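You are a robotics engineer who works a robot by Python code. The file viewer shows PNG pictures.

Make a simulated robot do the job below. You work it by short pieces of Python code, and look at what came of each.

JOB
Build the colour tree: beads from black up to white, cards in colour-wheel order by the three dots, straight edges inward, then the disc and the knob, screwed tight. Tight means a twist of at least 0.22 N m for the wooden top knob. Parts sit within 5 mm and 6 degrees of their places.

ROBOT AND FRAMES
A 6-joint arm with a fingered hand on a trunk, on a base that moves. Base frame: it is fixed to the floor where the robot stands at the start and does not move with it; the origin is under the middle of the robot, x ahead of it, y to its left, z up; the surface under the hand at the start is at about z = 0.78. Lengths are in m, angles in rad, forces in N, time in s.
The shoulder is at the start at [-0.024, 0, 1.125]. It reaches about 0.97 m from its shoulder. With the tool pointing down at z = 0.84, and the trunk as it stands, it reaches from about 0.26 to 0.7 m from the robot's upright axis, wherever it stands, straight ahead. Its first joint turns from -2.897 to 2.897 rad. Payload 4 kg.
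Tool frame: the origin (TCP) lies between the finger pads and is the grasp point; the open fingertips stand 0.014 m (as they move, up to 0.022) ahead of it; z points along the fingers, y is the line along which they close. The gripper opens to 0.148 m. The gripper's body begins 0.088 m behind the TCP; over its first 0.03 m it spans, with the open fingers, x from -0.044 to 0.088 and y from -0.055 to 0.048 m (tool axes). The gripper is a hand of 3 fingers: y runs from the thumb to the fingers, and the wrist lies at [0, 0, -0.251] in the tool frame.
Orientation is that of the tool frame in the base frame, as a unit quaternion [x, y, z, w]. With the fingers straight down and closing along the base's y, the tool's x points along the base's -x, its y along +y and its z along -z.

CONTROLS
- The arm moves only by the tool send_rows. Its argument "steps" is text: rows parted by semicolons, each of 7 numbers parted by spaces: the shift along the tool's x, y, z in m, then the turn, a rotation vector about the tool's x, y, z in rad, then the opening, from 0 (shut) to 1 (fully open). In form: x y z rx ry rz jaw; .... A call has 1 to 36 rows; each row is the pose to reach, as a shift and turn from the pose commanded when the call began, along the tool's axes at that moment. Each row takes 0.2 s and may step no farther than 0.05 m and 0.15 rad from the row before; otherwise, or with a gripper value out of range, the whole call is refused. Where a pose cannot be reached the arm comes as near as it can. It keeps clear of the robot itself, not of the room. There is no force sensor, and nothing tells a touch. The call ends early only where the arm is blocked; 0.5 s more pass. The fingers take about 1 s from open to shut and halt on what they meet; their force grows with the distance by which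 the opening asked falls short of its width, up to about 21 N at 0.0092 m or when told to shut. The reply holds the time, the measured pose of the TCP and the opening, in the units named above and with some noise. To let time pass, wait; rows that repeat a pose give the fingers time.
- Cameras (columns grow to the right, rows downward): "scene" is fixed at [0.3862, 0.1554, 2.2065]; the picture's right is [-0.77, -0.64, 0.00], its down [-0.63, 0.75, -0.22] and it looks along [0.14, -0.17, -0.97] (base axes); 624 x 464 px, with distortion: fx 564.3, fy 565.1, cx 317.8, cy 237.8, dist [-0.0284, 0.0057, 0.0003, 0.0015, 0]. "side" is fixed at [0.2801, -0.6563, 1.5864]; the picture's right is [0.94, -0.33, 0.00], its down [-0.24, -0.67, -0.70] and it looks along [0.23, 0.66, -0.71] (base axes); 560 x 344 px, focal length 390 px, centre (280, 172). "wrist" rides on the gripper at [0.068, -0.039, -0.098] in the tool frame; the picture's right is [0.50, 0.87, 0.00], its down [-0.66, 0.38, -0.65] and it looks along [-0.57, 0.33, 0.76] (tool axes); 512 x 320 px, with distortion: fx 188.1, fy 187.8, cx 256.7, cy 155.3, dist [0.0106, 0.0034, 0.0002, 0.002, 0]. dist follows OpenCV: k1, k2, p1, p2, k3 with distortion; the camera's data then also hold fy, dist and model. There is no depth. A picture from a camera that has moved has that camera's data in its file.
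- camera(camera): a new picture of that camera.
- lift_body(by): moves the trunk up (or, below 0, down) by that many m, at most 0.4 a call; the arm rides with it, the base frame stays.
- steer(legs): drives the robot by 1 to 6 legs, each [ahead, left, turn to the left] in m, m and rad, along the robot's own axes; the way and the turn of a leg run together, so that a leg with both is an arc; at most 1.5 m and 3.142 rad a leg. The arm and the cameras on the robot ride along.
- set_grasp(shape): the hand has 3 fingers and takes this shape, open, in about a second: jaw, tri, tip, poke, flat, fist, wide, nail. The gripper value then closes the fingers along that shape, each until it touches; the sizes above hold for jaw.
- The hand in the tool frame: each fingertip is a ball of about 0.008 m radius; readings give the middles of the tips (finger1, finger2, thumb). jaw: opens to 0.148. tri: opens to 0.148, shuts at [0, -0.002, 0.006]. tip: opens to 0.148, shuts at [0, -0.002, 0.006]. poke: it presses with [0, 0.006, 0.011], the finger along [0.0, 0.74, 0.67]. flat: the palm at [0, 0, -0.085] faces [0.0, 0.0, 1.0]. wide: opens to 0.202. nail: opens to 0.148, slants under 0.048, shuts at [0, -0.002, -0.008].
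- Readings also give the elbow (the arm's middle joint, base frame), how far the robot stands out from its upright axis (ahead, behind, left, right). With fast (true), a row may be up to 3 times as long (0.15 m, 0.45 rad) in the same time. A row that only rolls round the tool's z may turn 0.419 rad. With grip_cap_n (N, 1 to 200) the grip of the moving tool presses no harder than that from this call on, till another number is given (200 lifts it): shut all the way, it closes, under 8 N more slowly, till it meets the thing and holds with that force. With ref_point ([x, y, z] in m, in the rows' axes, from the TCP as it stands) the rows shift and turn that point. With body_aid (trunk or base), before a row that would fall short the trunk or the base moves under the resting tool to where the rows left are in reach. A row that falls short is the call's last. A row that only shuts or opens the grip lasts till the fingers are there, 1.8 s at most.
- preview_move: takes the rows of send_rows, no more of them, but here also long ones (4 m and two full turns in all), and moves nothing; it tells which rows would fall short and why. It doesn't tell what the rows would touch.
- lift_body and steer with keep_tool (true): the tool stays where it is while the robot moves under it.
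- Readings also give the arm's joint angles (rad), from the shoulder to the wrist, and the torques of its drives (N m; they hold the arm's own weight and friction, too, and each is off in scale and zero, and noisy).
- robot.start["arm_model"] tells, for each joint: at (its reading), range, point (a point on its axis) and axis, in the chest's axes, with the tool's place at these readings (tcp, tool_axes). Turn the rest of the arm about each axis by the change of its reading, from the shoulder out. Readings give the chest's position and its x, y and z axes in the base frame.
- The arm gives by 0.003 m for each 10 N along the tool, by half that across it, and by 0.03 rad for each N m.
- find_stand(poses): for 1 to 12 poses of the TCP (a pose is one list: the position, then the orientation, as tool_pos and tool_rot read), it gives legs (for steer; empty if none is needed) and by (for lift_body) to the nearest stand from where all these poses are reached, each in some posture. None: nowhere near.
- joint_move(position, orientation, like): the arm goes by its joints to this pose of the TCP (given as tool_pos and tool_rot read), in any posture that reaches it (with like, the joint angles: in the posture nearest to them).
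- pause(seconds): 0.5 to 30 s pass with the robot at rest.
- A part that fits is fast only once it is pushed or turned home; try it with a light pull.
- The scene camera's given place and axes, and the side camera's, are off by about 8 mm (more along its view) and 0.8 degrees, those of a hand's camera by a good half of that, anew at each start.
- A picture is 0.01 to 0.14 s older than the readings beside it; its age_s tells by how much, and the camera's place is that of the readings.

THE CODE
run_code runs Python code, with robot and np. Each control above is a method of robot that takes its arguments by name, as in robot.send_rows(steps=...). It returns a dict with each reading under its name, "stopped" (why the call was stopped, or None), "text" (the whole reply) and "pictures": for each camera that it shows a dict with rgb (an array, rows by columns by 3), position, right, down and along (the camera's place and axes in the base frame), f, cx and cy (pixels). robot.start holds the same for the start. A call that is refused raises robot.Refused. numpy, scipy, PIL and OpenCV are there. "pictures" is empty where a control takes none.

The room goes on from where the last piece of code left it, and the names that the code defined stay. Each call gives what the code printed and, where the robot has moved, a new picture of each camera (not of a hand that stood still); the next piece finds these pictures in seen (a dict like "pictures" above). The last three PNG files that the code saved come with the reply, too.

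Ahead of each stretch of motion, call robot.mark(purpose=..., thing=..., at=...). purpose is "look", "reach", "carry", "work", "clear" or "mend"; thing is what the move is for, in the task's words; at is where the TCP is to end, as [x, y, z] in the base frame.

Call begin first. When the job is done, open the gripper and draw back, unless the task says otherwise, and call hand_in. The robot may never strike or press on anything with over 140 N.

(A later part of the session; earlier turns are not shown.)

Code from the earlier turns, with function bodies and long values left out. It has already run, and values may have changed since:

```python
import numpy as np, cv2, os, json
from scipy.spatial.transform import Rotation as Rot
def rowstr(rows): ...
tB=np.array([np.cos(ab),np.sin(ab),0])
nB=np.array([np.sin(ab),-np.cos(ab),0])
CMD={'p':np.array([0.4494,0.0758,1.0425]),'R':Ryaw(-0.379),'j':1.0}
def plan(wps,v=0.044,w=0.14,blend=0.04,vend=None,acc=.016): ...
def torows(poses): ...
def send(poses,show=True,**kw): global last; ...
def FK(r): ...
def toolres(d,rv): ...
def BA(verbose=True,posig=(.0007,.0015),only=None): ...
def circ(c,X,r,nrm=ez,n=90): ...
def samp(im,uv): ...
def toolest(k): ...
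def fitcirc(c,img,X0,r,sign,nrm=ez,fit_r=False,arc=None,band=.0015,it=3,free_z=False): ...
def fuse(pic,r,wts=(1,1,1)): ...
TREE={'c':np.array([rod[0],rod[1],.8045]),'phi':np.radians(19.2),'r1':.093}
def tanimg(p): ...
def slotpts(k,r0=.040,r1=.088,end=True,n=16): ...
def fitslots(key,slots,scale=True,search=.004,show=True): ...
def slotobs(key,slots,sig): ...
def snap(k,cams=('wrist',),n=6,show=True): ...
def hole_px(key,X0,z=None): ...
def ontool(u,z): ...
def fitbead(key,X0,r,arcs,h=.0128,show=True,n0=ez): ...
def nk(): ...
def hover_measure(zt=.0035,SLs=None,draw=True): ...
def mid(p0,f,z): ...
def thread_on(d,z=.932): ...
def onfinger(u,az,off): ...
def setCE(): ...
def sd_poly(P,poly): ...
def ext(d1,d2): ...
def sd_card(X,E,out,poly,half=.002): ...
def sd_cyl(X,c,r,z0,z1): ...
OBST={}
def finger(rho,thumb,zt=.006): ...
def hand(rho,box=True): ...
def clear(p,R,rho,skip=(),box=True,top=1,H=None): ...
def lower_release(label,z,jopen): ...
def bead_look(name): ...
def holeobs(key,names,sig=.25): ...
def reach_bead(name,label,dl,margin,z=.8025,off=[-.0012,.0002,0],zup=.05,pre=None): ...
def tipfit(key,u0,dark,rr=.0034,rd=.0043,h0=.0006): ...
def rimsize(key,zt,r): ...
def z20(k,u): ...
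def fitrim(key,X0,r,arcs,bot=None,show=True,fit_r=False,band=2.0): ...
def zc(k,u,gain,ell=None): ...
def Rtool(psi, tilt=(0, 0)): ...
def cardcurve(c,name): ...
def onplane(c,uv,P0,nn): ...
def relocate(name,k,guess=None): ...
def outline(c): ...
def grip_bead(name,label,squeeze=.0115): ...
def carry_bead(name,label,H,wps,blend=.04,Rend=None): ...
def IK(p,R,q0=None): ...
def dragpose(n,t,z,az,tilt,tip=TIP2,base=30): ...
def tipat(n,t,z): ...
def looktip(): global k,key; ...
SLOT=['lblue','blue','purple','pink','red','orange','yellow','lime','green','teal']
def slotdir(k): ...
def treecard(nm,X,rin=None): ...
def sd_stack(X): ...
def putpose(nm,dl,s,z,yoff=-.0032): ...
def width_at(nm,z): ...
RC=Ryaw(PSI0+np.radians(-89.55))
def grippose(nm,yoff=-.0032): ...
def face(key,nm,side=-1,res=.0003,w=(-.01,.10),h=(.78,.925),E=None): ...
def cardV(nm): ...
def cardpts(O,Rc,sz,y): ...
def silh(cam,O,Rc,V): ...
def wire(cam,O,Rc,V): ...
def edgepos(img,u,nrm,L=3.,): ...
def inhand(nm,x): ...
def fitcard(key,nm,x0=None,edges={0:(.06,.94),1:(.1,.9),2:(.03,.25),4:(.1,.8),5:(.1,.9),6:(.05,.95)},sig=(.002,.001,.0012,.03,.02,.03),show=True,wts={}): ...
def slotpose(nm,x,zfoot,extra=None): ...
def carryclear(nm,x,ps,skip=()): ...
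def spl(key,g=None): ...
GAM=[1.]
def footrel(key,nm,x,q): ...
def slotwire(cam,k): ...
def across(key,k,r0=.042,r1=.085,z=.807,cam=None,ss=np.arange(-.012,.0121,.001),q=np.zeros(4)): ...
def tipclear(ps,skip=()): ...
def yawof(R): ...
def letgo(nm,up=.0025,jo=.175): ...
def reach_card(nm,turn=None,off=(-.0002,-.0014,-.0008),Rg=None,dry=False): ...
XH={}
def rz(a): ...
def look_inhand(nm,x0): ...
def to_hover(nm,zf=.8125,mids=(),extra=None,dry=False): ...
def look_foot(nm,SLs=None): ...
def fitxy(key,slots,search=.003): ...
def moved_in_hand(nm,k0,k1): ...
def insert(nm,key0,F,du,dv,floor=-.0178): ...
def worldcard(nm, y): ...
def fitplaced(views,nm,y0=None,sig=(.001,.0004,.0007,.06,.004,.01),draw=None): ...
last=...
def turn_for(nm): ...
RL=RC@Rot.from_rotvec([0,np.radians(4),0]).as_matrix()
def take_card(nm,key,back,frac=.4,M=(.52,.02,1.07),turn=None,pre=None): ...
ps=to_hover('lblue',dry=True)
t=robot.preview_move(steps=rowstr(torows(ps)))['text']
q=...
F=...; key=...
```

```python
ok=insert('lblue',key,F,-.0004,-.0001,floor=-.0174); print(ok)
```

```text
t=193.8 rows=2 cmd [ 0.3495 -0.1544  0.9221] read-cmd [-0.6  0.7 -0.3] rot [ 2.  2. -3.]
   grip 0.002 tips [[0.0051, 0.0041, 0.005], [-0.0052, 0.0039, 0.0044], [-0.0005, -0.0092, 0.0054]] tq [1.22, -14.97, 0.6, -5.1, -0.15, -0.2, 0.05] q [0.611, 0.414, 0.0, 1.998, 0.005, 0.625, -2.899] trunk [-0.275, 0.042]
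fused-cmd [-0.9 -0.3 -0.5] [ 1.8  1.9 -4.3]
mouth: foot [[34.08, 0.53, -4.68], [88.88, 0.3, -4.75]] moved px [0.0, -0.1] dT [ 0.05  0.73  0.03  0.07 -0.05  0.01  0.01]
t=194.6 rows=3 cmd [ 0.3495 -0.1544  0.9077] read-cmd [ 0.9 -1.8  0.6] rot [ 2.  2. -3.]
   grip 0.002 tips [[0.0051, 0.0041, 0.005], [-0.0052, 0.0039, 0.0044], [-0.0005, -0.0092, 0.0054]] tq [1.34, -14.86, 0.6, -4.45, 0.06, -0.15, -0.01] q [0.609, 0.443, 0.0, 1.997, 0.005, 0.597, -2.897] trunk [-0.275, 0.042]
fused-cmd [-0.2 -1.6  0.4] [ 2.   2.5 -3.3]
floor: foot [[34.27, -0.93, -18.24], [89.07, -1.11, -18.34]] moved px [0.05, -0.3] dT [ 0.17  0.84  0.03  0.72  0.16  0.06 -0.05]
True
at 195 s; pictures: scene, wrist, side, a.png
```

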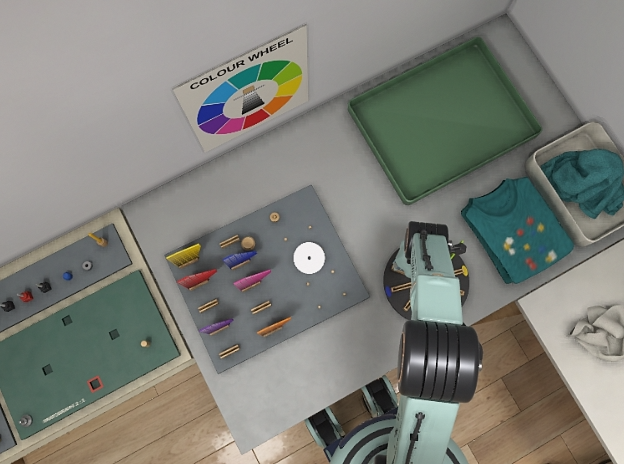

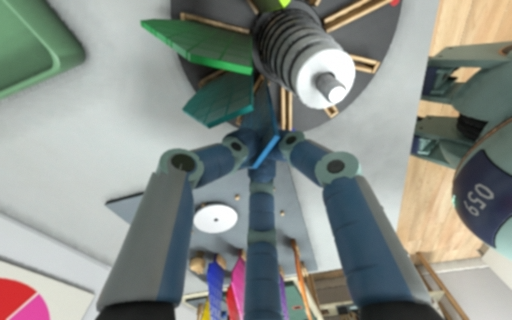

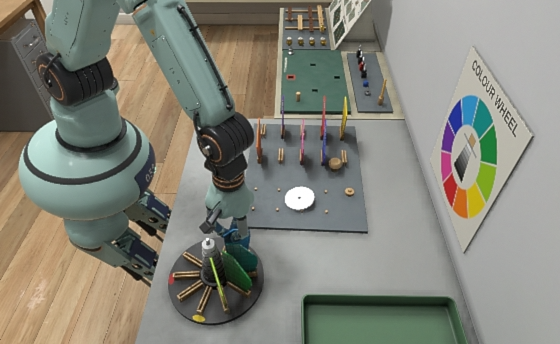

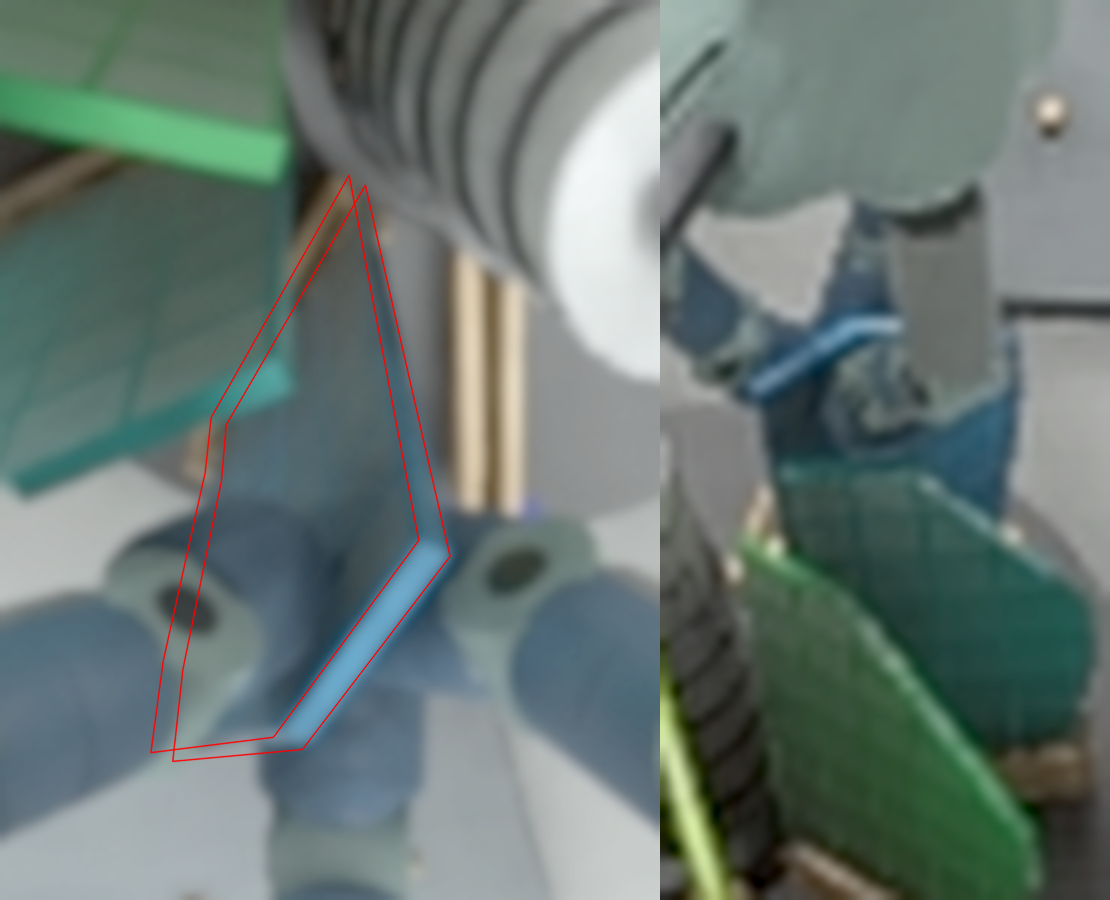

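```python
letgo('lblue',up=0,jo=.125); key=reach_card('blue',off=(-.0002,-.0006,-.0007))
```

```text
22 rows; clearance [(3.9, 'blue', 19), (17.5, 'pink', 19), (35.6, 'tree_lblue', 0), (35.7, 'yellow', 19)]
t=200.5 rows=22 cmd [0.6888 0.1035 0.9082] read-cmd [-0.2  0.9  1.3] rot [-1. -3. -5.]
   grip 0.0307 tips [[0.0168, 0.009, 0.0039], [-0.0174, 0.0106, 0.0041], [-0.0007, -0.0192, 0.0038]] tq [-0.24, -20.69, 0.64, -6.03, 0.1, -0.2, -0.04] q [-0.169, 0.688, 0.0, 1.45, -0.03, 0.867, 0.213] trunk [-0.275, 0.042]
fused-cmd [0.  1.4 0.8] [-0.2 -4.1 -3.4]
hand - planned [-0.6  1.9  1.5]
at 200 s; pictures: scene, wrist, side, a.png
```

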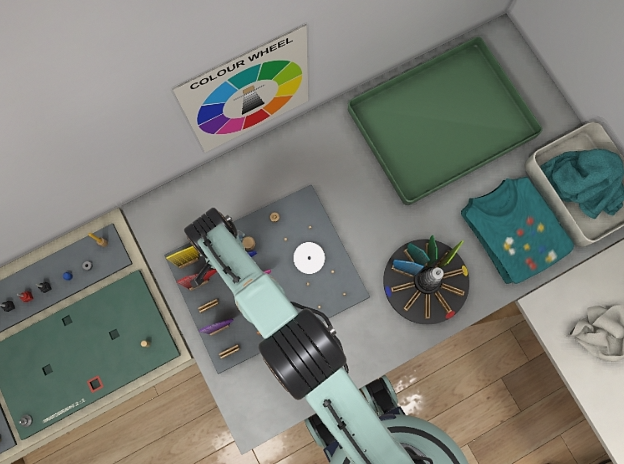

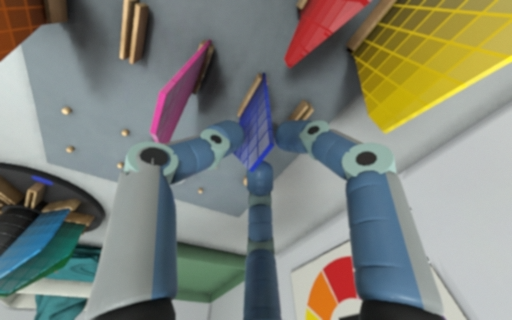

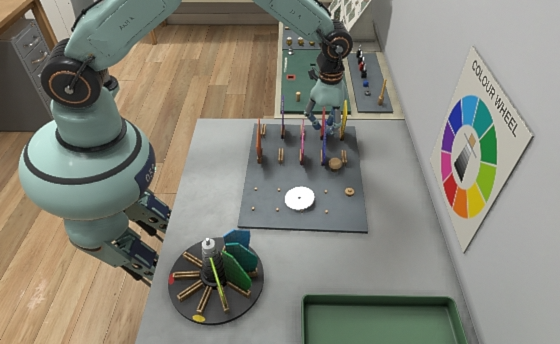

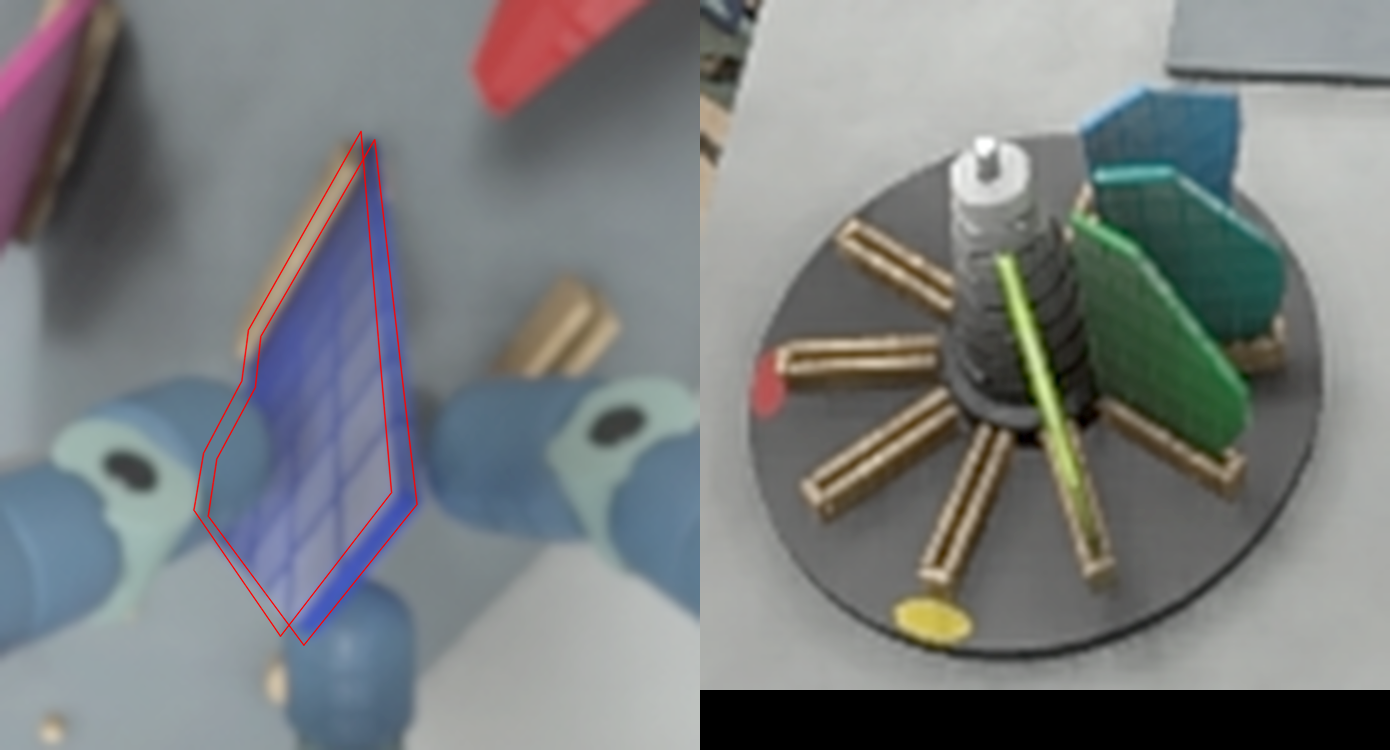

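```python
def take_card(nm,key,back,frac=.4,M=(.52,.02,1.07),turn=None,pre=None,adj=None):
    pa=toolest(key)[0]+(0 if adj is None else adj); d=pa-grippose(nm,-.0028); rv=Rot.from_matrix(CMD['R'].T@RC).as_rotvec()
    x0=np.r_[-d@RC[:,0]-.0003+.006*rv[1],.0004,d[2],np.radians([-1.2,-.5,.3])+rv]
    pg=CMD['p']+(0 if adj is None else adj); robot.mark(purpose='reach',thing=nm+' card',at=list(pg))
    send(([] if adj is None else [(pg,CMD['R'],.17)])+[(pg,CMD['R'],0.)])
    if adj is not None:
        d=(np.array(last['tool_pos'])+FK(last)[0])/2-grippose(nm,-.0028); x0[2]=(x0[2]+d[2]-.0004)/2
    OBST.pop(nm,None); p0=CMD['p'].copy(); R0=CMD['R']; turn=turn_for(nm) if turn is None else turn; Rm_=rz(turn*frac)@R0
    robot.mark(purpose='carry',thing=nm+' card',at=list(slotpose(nm,x0,.789)[0]))
    if pre is not None: wps,bl=pre(p0,R0)
    elif back: wps,bl=[(p0+[0,0,.025],R0,None,.018),(p0+[0,0,.165],R0,None)],[0,.03]
    else: wps,bl=[(p0+[0,0,.025],R0,None,.018),(p0+[0,0,.05],R0,None),(p0-.07*tB+[0,0,.125],R0,None)],[0,.02,.05]
    ps=plan(wps+[(M,Rm_,None)],blend=bl); cl=carryclear(nm,x0,ps,['rack_'+nm,'board']); print(len(ps),'rows',cl)
    if cl[0][0]<6: raise RuntimeError('tight')
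    send(ps); return look_inhand(nm,x0)
x=take_card('blue',key,False,frac=.33,M=(.56,-.03,1.07),adj=-.002*tB+[0,0,-.001])
```

```text
t=202.2 rows=2 cmd [0.688  0.1016 0.9072] read-cmd [-0.9 -0.6  1.7] rot [-1. -3. -5.]
   grip 0.0025 tips [[0.0081, 0.0052, 0.005], [-0.0059, 0.0034, 0.0067], [-0.0001, -0.0114, 0.0065]] tq [-0.23, -20.18, 0.59, -6.34, 0.07, -0.16, 0.01] q [-0.164, 0.689, 0.0, 1.45, -0.028, 0.867, 0.208] trunk [-0.275, 0.042]
14 rows [(11.7, 'knob', 0), (28.9, 'pink', 0), (30.3, 'red', 0), (48.6, 'yellow', 0)]
t=205.5 rows=14 cmd [ 0.56 -0.03  1.07] read-cmd [-1.6 -1.3  1. ] rot [-2.  4.  0.]
   grip 0.0025 tips [[0.0045, 0.0043, 0.0052], [-0.0052, 0.004, 0.0048], [-0.0003, -0.0088, 0.0058]] tq [0.53, -16.25, 0.66, -6.89, 0.14, -0.22, 0.05] q [0.157, 0.309, 0.0, 1.613, 0.019, 1.091, 0.963] trunk [-0.275, 0.042]
fused-cmd [-1.8 -1.1  0.3] [-1.7  3.6  0.3]
w84 blue shift [0.9  0.2  0.88] rot deg [-1.43 -0.97 -0.35] sd [0.49 0.35 0.73 0.14 0.25 0.38] res {0: (np.float64(-0.01), np.float64(0.24)), 1: (np.float64(-0.12), np.float64(0.09)), 5: (np.float64(0.06), np.float64(0.22)), 6: (np.float64(-0.01), np.float64(0.09))}
   foot corners in tool [[16.99, 0.45, 121.13], [-37.81, 0.77, 120.2]]
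at 205 s; pictures: scene, wrist, side, a.png
```

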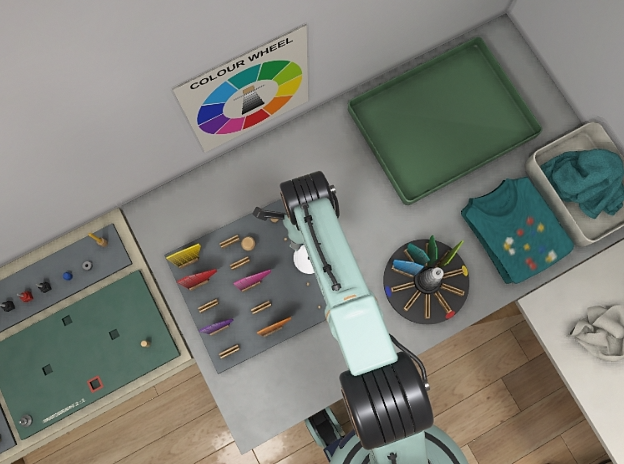

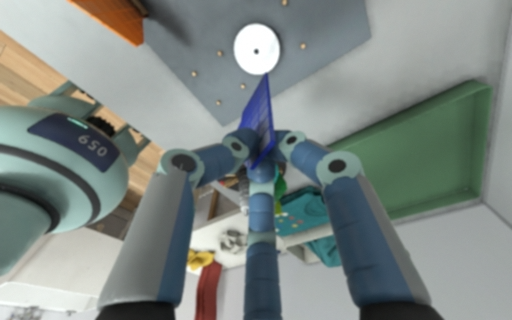

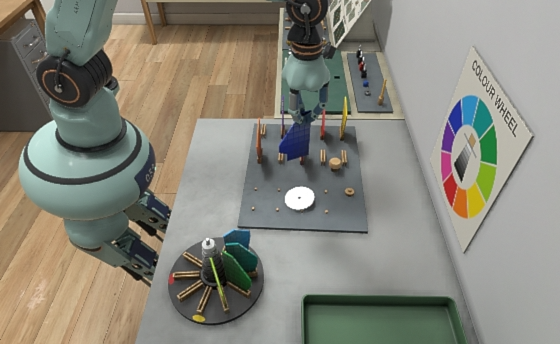

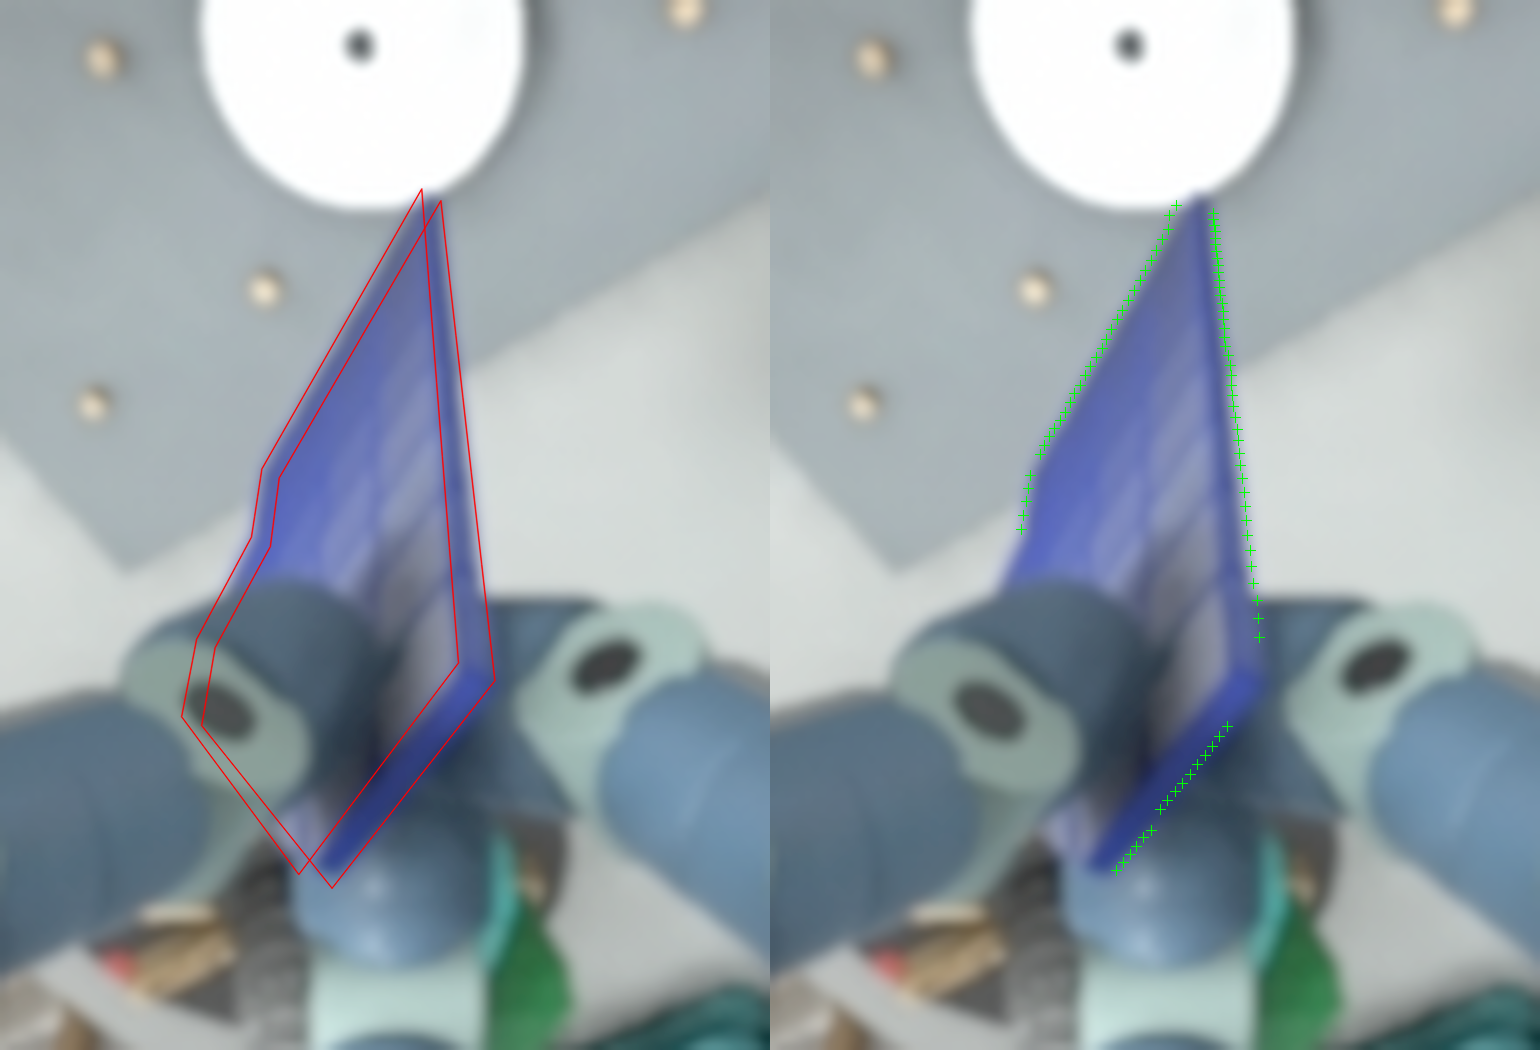

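```python
XH['blue'][5]=np.radians(-.1)
F0,F,key=to_hover('blue')
```

```text
23 rows [(4.7, 'stack', 22), (16.3, 'tree_lblue', 22), (37.5, 'tree_teal', 18), (53.4, 'tree_green', 18)]
t=210.6 rows=23 cmd [ 0.3254 -0.1301  0.9338] read-cmd [-1.5 -1.   0.7] rot [-2.  4. -0.]
   grip 0.0026 tips [[0.0045, 0.0043, 0.0052], [-0.0052, 0.004, 0.0048], [-0.0003, -0.0088, 0.0058]] tq [1.53, -13.96, 0.53, -4.93, 0.11, -0.23, -0.02] q [0.67, 0.314, 0.0, 2.133, 0.138, 0.562, 2.592] trunk [-0.275, 0.042]
fused-cmd [-1.  -1.1  1.2] [-3.8  2.2 -1.8]
foot by readings [[33.43, -0.39, 7.29], [88.23, -0.49, 7.05]] [-0.02  0.25 -0.1 ]
   tree offset [-0.82  0.15] score 48.1
foot by slots    [[33.78, -1.25, 7.29], [88.58, -1.51, 7.05]]
at 211 s; pictures: scene, wrist, side, a.png
```

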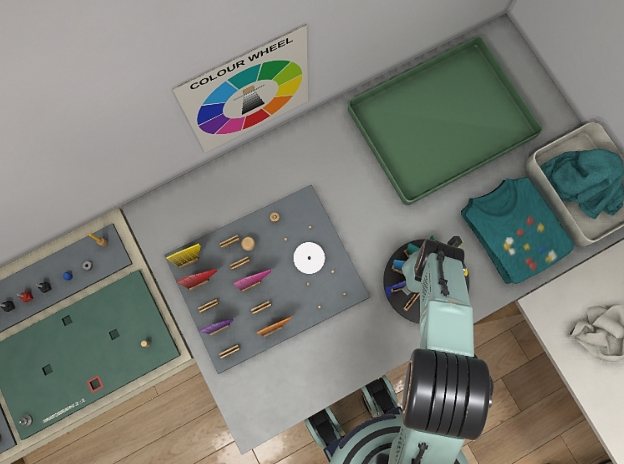

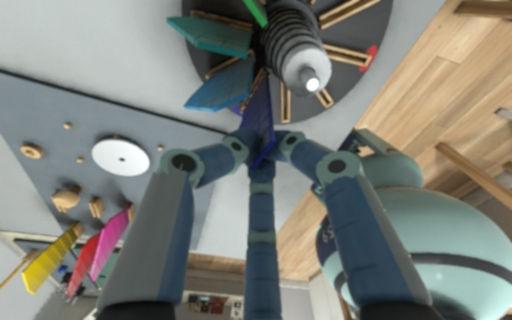

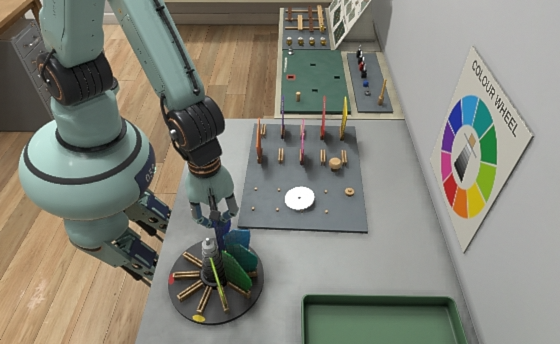

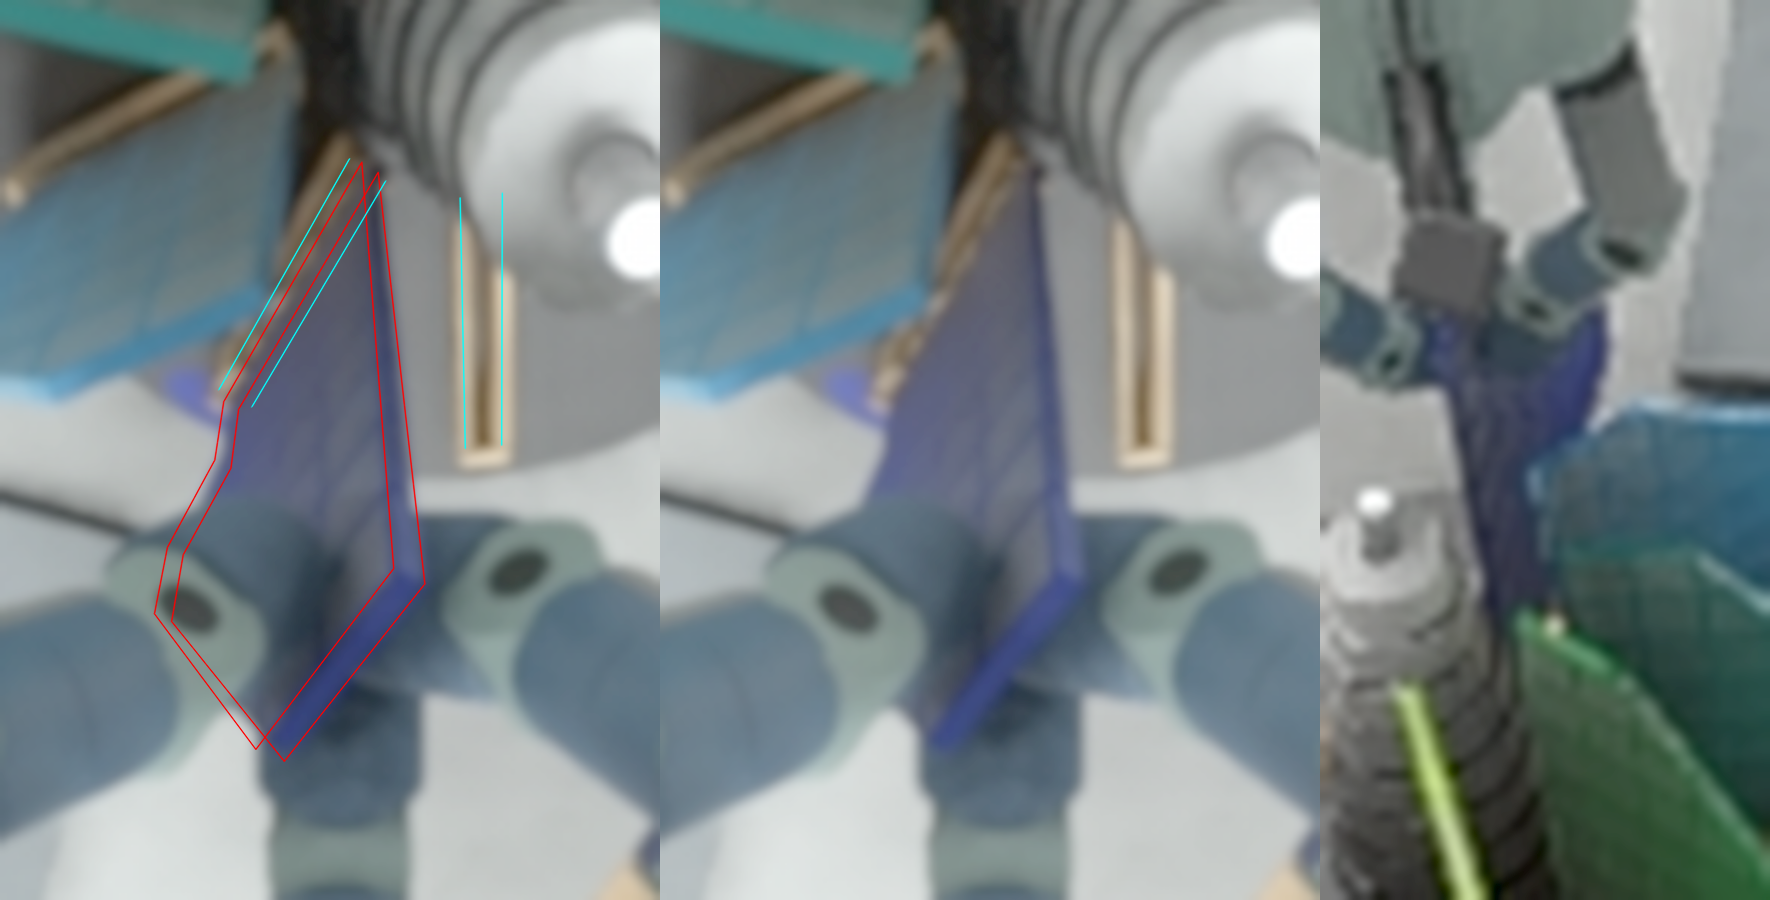

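```python
EDESC=np.array([-.0005,-.0007,-.0003])
ok=insert('blue',key,F,.0002,.001,floor=-.0174); print(ok)
```

```text
t=211.5 rows=2 cmd [ 0.3247 -0.1293  0.9221] read-cmd [-0.   0.2  2.3] rot [-2.  4. -0.]
   grip 0.0026 tips [[0.0045, 0.0043, 0.0052], [-0.0052, 0.004, 0.0048], [-0.0003, -0.0088, 0.0058]] tq [1.51, -13.14, 0.7, -5.04, 0.08, -0.28, -0.02] q [0.668, 0.337, 0.0, 2.142, 0.145, 0.531, 2.585] trunk [-0.275, 0.042]
fused-cmd [-0.9 -1.   1.4] [-4.1  2.4 -1.9]
mouth: foot [[33.81, 0.57, -4.19], [88.61, 0.46, -4.45]] moved px [-0.05, 0.0] dT [-0.02  0.82  0.17 -0.11 -0.03 -0.05  0.  ]
t=212.4 rows=3 cmd [ 0.3247 -0.1293  0.9072] read-cmd [ 0.5 -2.3  3. ] rot [-6.  2. -3.]
   grip 0.0026 tips [[0.0045, 0.0043, 0.0052], [-0.0052, 0.004, 0.0048], [-0.0003, -0.0088, 0.0058]] tq [0.58, -11.92, 0.61, -2.92, 0.28, -0.1, -0.02] q [0.663, 0.372, 0.0, 2.142, 0.152, 0.496, 2.581] trunk [-0.275, 0.042]
fused-cmd [ 0.4 -1.8  2.6] [-4.7  2.2 -1.7]
floor: foot [[33.74, -1.02, -17.87], [88.54, -1.11, -18.15]] moved px [-0.05, -0.25] dT [-0.95  2.04  0.08  2.01  0.17  0.13  0.  ]
True
at 212 s; pictures: scene, wrist, side, a.png
```

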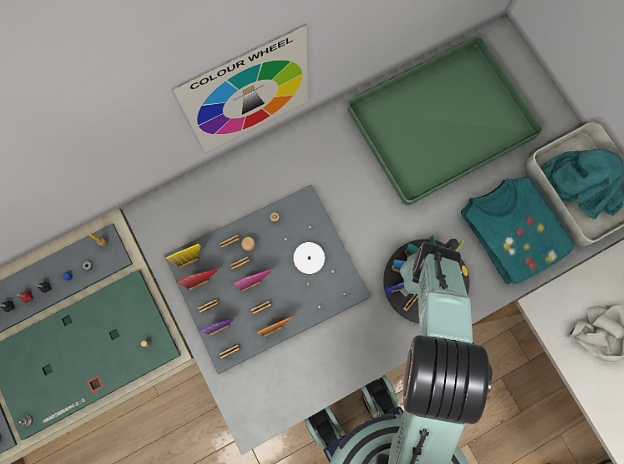

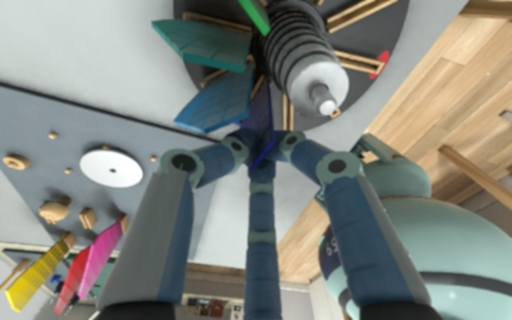

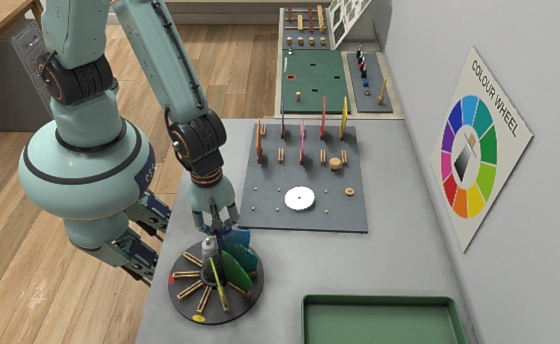

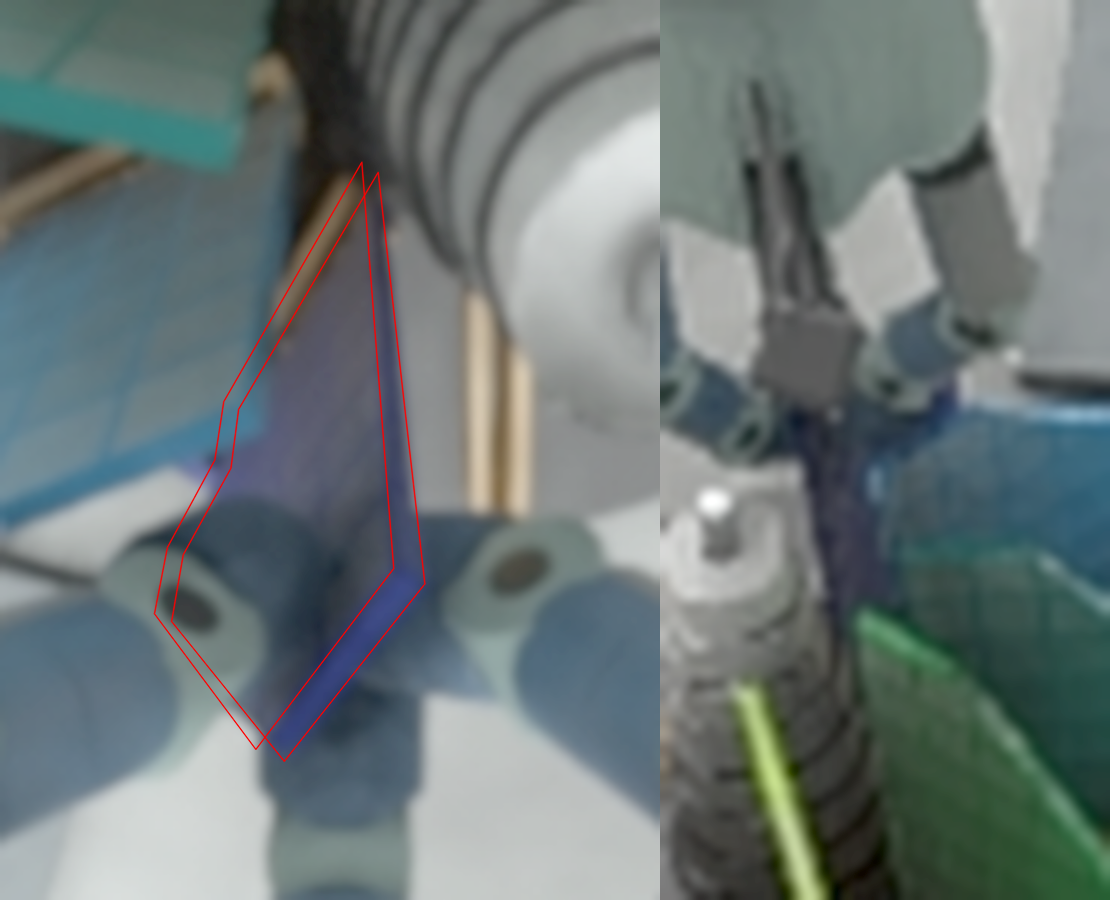

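```python
letgo('blue',up=.001,jo=.125); key=reach_card('purple',turn=-turn_for('blue'),off=(.0003,-.0003,-.0003))
```

```text
30 rows; clearance [(3.3, 'purple', 27), (35.4, 'tree_blue', 0), (43.7, 'tree_lblue', 0), (46.1, 'stack', 0)]
t=219.9 rows=30 cmd [0.6189 0.2571 0.9078] read-cmd [-1.3  0.1  1.8] rot [-3.  1.  0.]
   grip 0.0323 tips [[0.0212, 0.0123, 0.0061], [-0.02, 0.0126, 0.0058], [-0.001, -0.024, 0.0055]] tq [-0.35, -17.66, 0.64, -5.59, 0.11, -0.2, -0.02] q [-0.443, 0.525, 0.0, 1.806, -0.093, 0.691, 0.534] trunk [-0.275, 0.042]
fused-cmd [-2.   0.3  0.6] [-2.1 -0.8  0.9]
hand - planned [-2.3 -0.4  0.9]
at 220 s; pictures: scene, wrist, side, a.png
```

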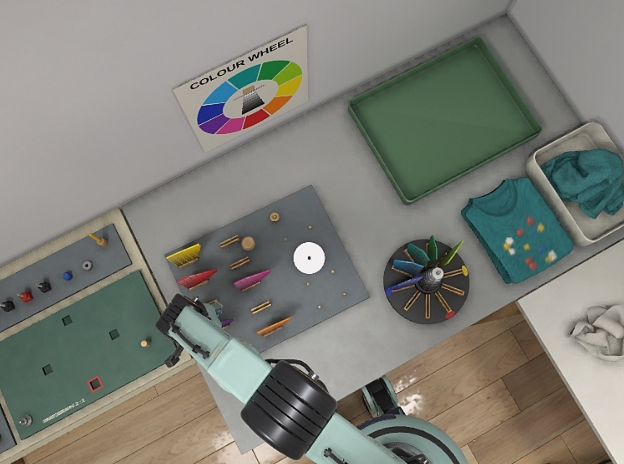

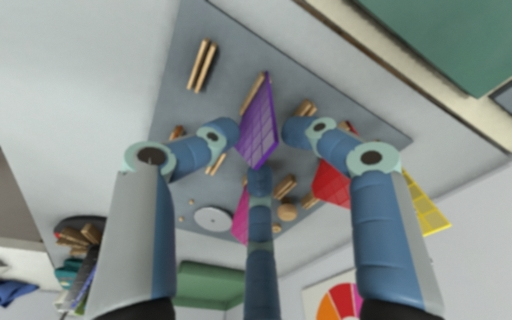

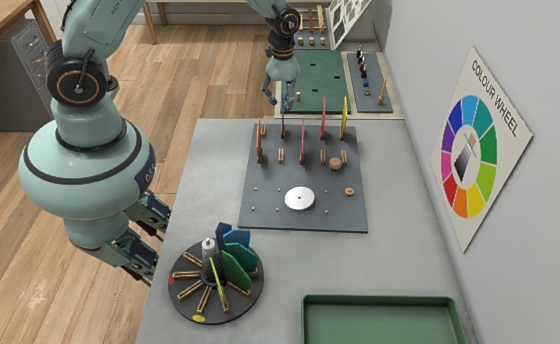

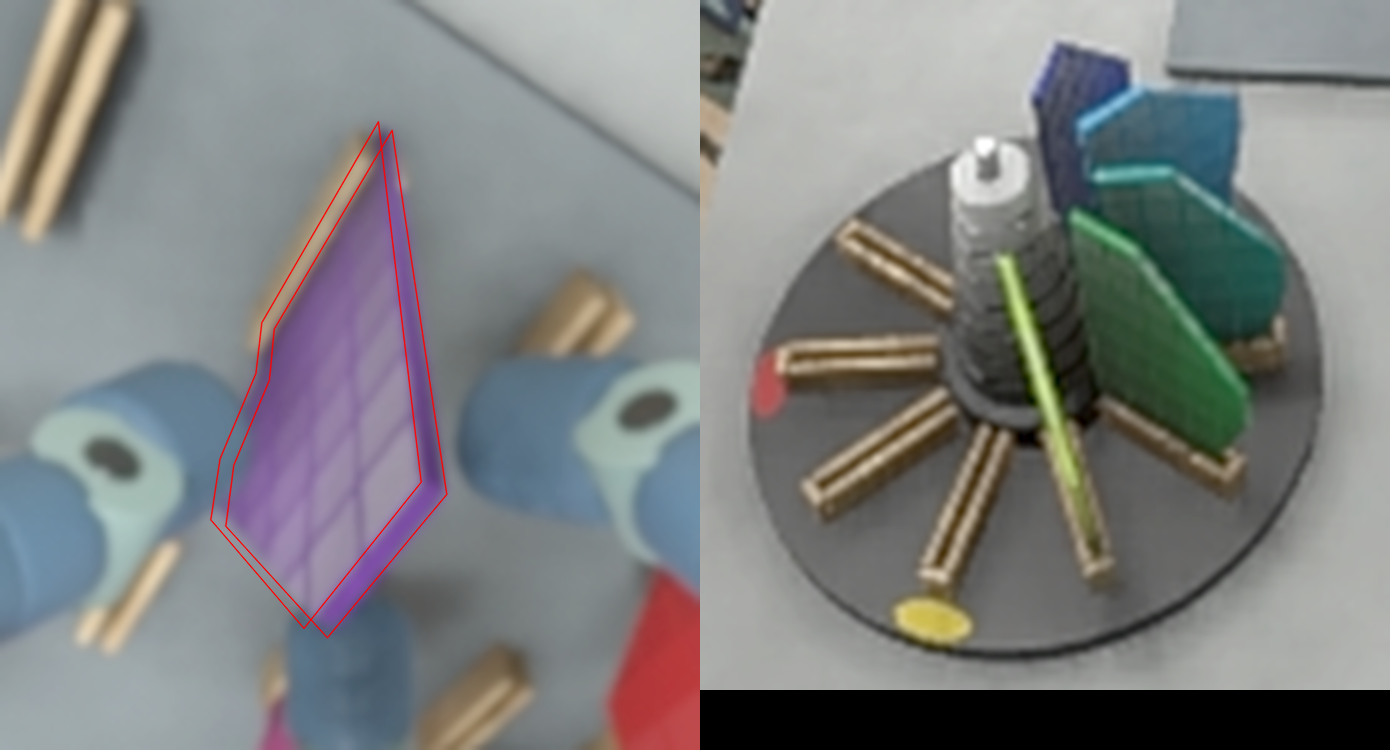

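```python
x=take_card('purple',key,False,frac=.42,M=(.54,.03,1.07),adj=.0018*nB+[0,0,-.0005])
```

```text
t=221.8 rows=2 cmd [0.6205 0.2563 0.9073] read-cmd [-1.2 -1.   1.2] rot [-3.  1.  0.]
   grip 0.002 tips [[0.0063, 0.0041, 0.0053], [-0.0048, 0.0046, 0.0046], [0.0004, -0.0093, 0.0061]] tq [-0.75, -17.21, 0.58, -5.58, 0.07, -0.12, -0.01] q [-0.44, 0.531, 0.0, 1.799, -0.093, 0.693, 0.531] trunk [-0.275, 0.042]
15 rows [(40.8, 'pink', 8), (47.5, 'rack_lime', 0), (49.5, 'rack_green', 0), (57.9, 'orange', 6)]
t=225.2 rows=15 cmd [0.54 0.03 1.07] read-cmd [-0.5 -0.5  0.8] rot [ 2. -2.  3.]
   grip 0.0016 tips [[0.0048, 0.004, 0.0049], [-0.0048, 0.0046, 0.0046], [0.0012, -0.0084, 0.0048]] tq [-0.17, -13.61, 0.65, -7.07, -0.05, -0.11, 0.03] q [0.063, 0.194, 0.0, 1.789, 0.012, 1.026, 1.094] trunk [-0.275, 0.042]
fused-cmd [-0.8 -0.6  0.6] [ 1.5 -1.6  1.8]
w89 purple shift [0.13 0.07 0.16] rot deg [-1.15  1.37 -0.31] sd [0.51 0.36 0.72 0.14 0.3  0.36] res {0: (np.float64(-0.0), np.float64(0.06)), 1: (np.float64(-0.09), np.float64(0.06)), 5: (np.float64(-0.03), np.float64(0.23)), 6: (np.float64(-0.08), np.float64(0.4))}
   foot corners in tool [[21.86, -0.26, 119.65], [-32.92, 0.05, 120.96]]
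at 225 s; pictures: scene, wrist, side, a.png
```

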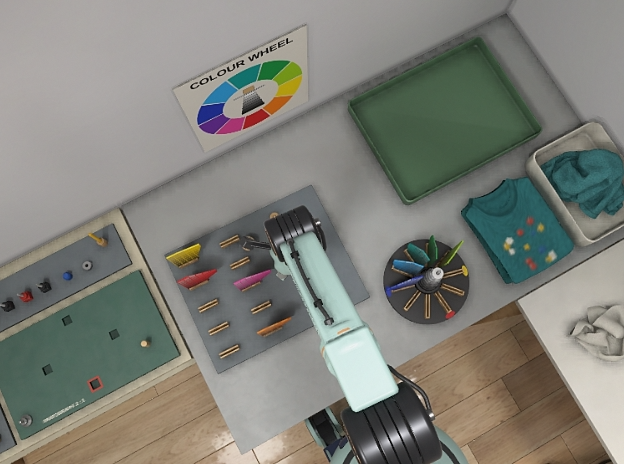

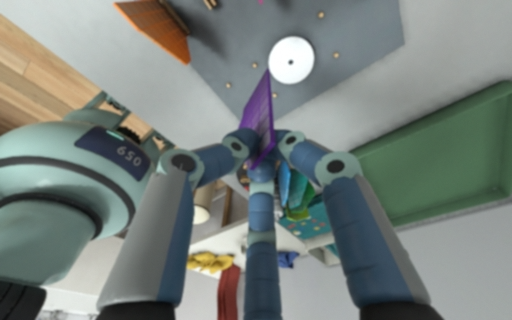

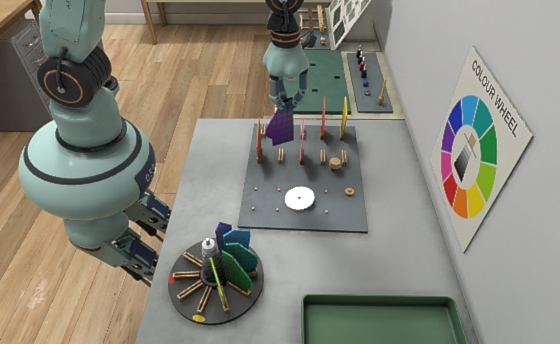

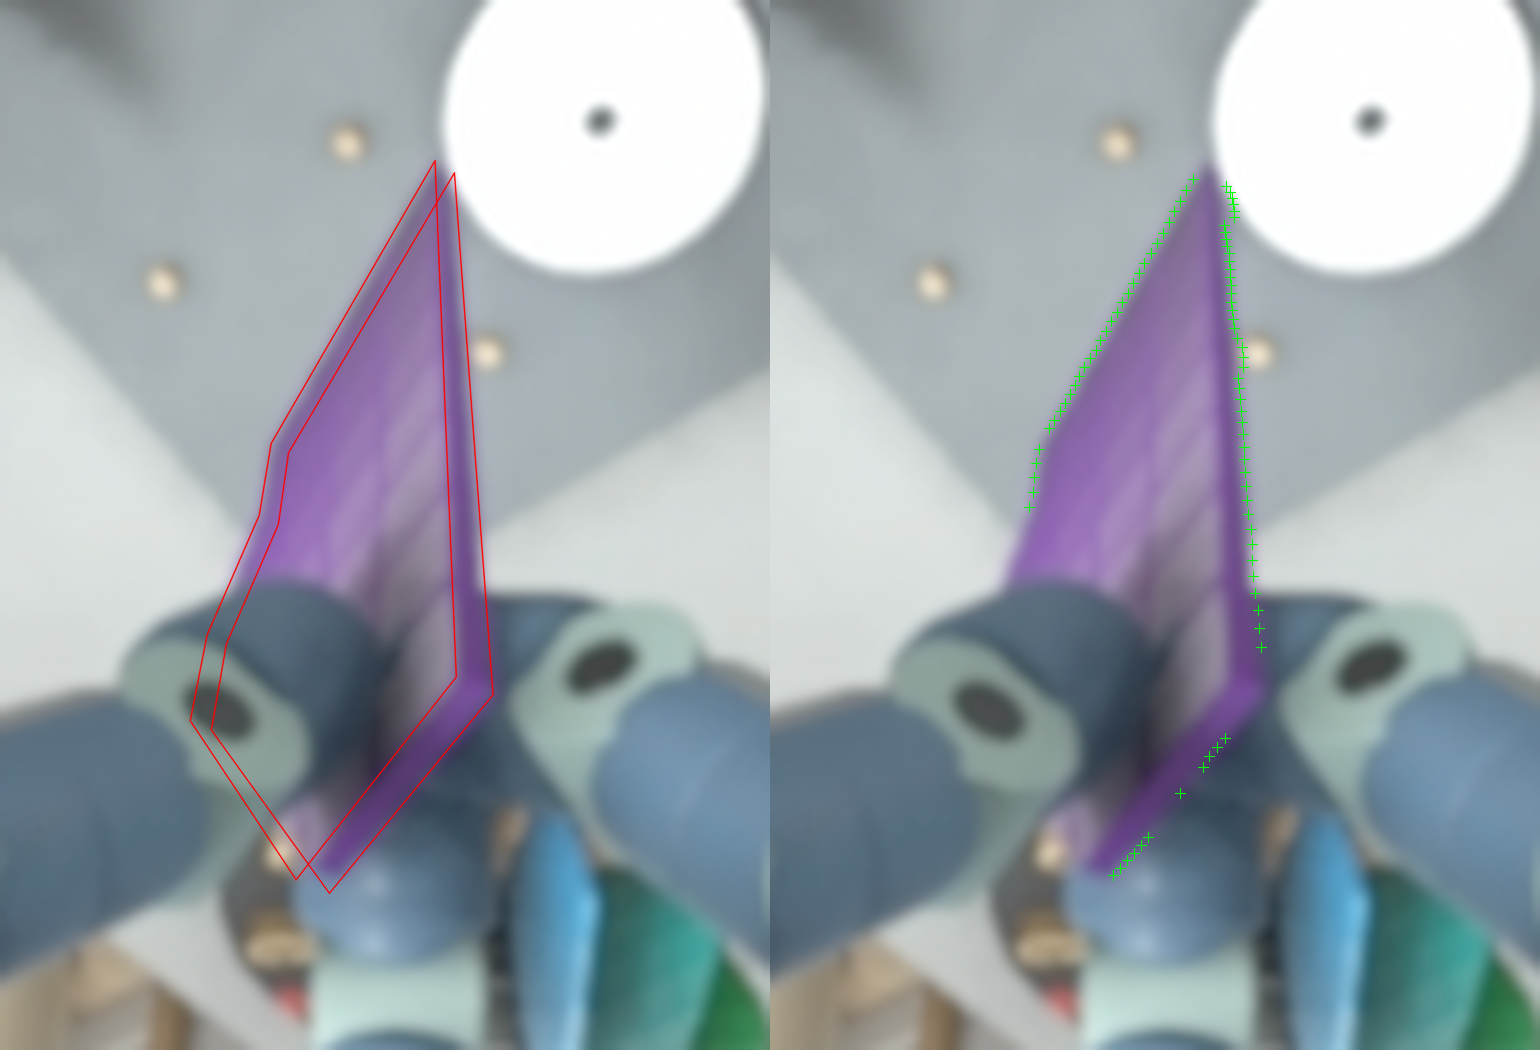

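```python
GAM[0]=1.6
XH['purple']=fitcard('w89','purple',XH['purple'],edges={0:(.06,.94),1:(.1,.9),5:(.1,.8),6:(.05,.72)},sig=(.0015,.001,.0006,.03,.02,.01))
F0,F,key=to_hover('purple')
```

```text
w89 purple shift [0.06 0.09 0.18] rot deg [-1.19  1.1  -0.39] sd [0.4  0.28 0.56 0.11 0.31 0.3 ] res {0: (np.float64(-0.0), np.float64(0.03)), 1: (np.float64(0.04), np.float64(0.05)), 5: (np.float64(-0.04), np.float64(0.16)), 6: (np.float64(-0.04), np.float64(0.25))}
   foot corners in tool [[21.25, -0.18, 119.77], [-33.54, 0.21, 120.82]]
18 rows [(4.4, 'stack', 17), (15.8, 'tree_blue', 17), (37.2, 'tree_lblue', 13), (53.0, 'tree_teal', 13)]
t=229.2 rows=18 cmd [ 0.2927 -0.1222  0.9329] read-cmd [ 0.3 -2.1 -1. ] rot [-4.  5.  1.]
   grip 0.0016 tips [[0.0048, 0.004, 0.0049], [-0.0048, 0.0046, 0.0046], [0.0, -0.009, 0.0055]] tq [1.22, -13.73, 0.64, -4.87, 0.08, -0.22, -0.02] q [0.752, 0.305, 0.0, 2.176, 0.208, 0.581, 1.824] trunk [-0.275, 0.042]
fused-cmd [-0.5 -1.7 -1.2] [-2.9  3.2 -0.2]
foot by readings [[32.84, 0.4, 4.63], [87.64, 0.39, 4.48]] [ 0.19  0.16 -0.01]
   tree offset [-0.9   0.02] score 37.7
foot by slots    [[32.8, -0.6, 4.63], [87.6, -0.78, 4.48]]
at 229 s; pictures: scene, wrist, side, a.png
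```

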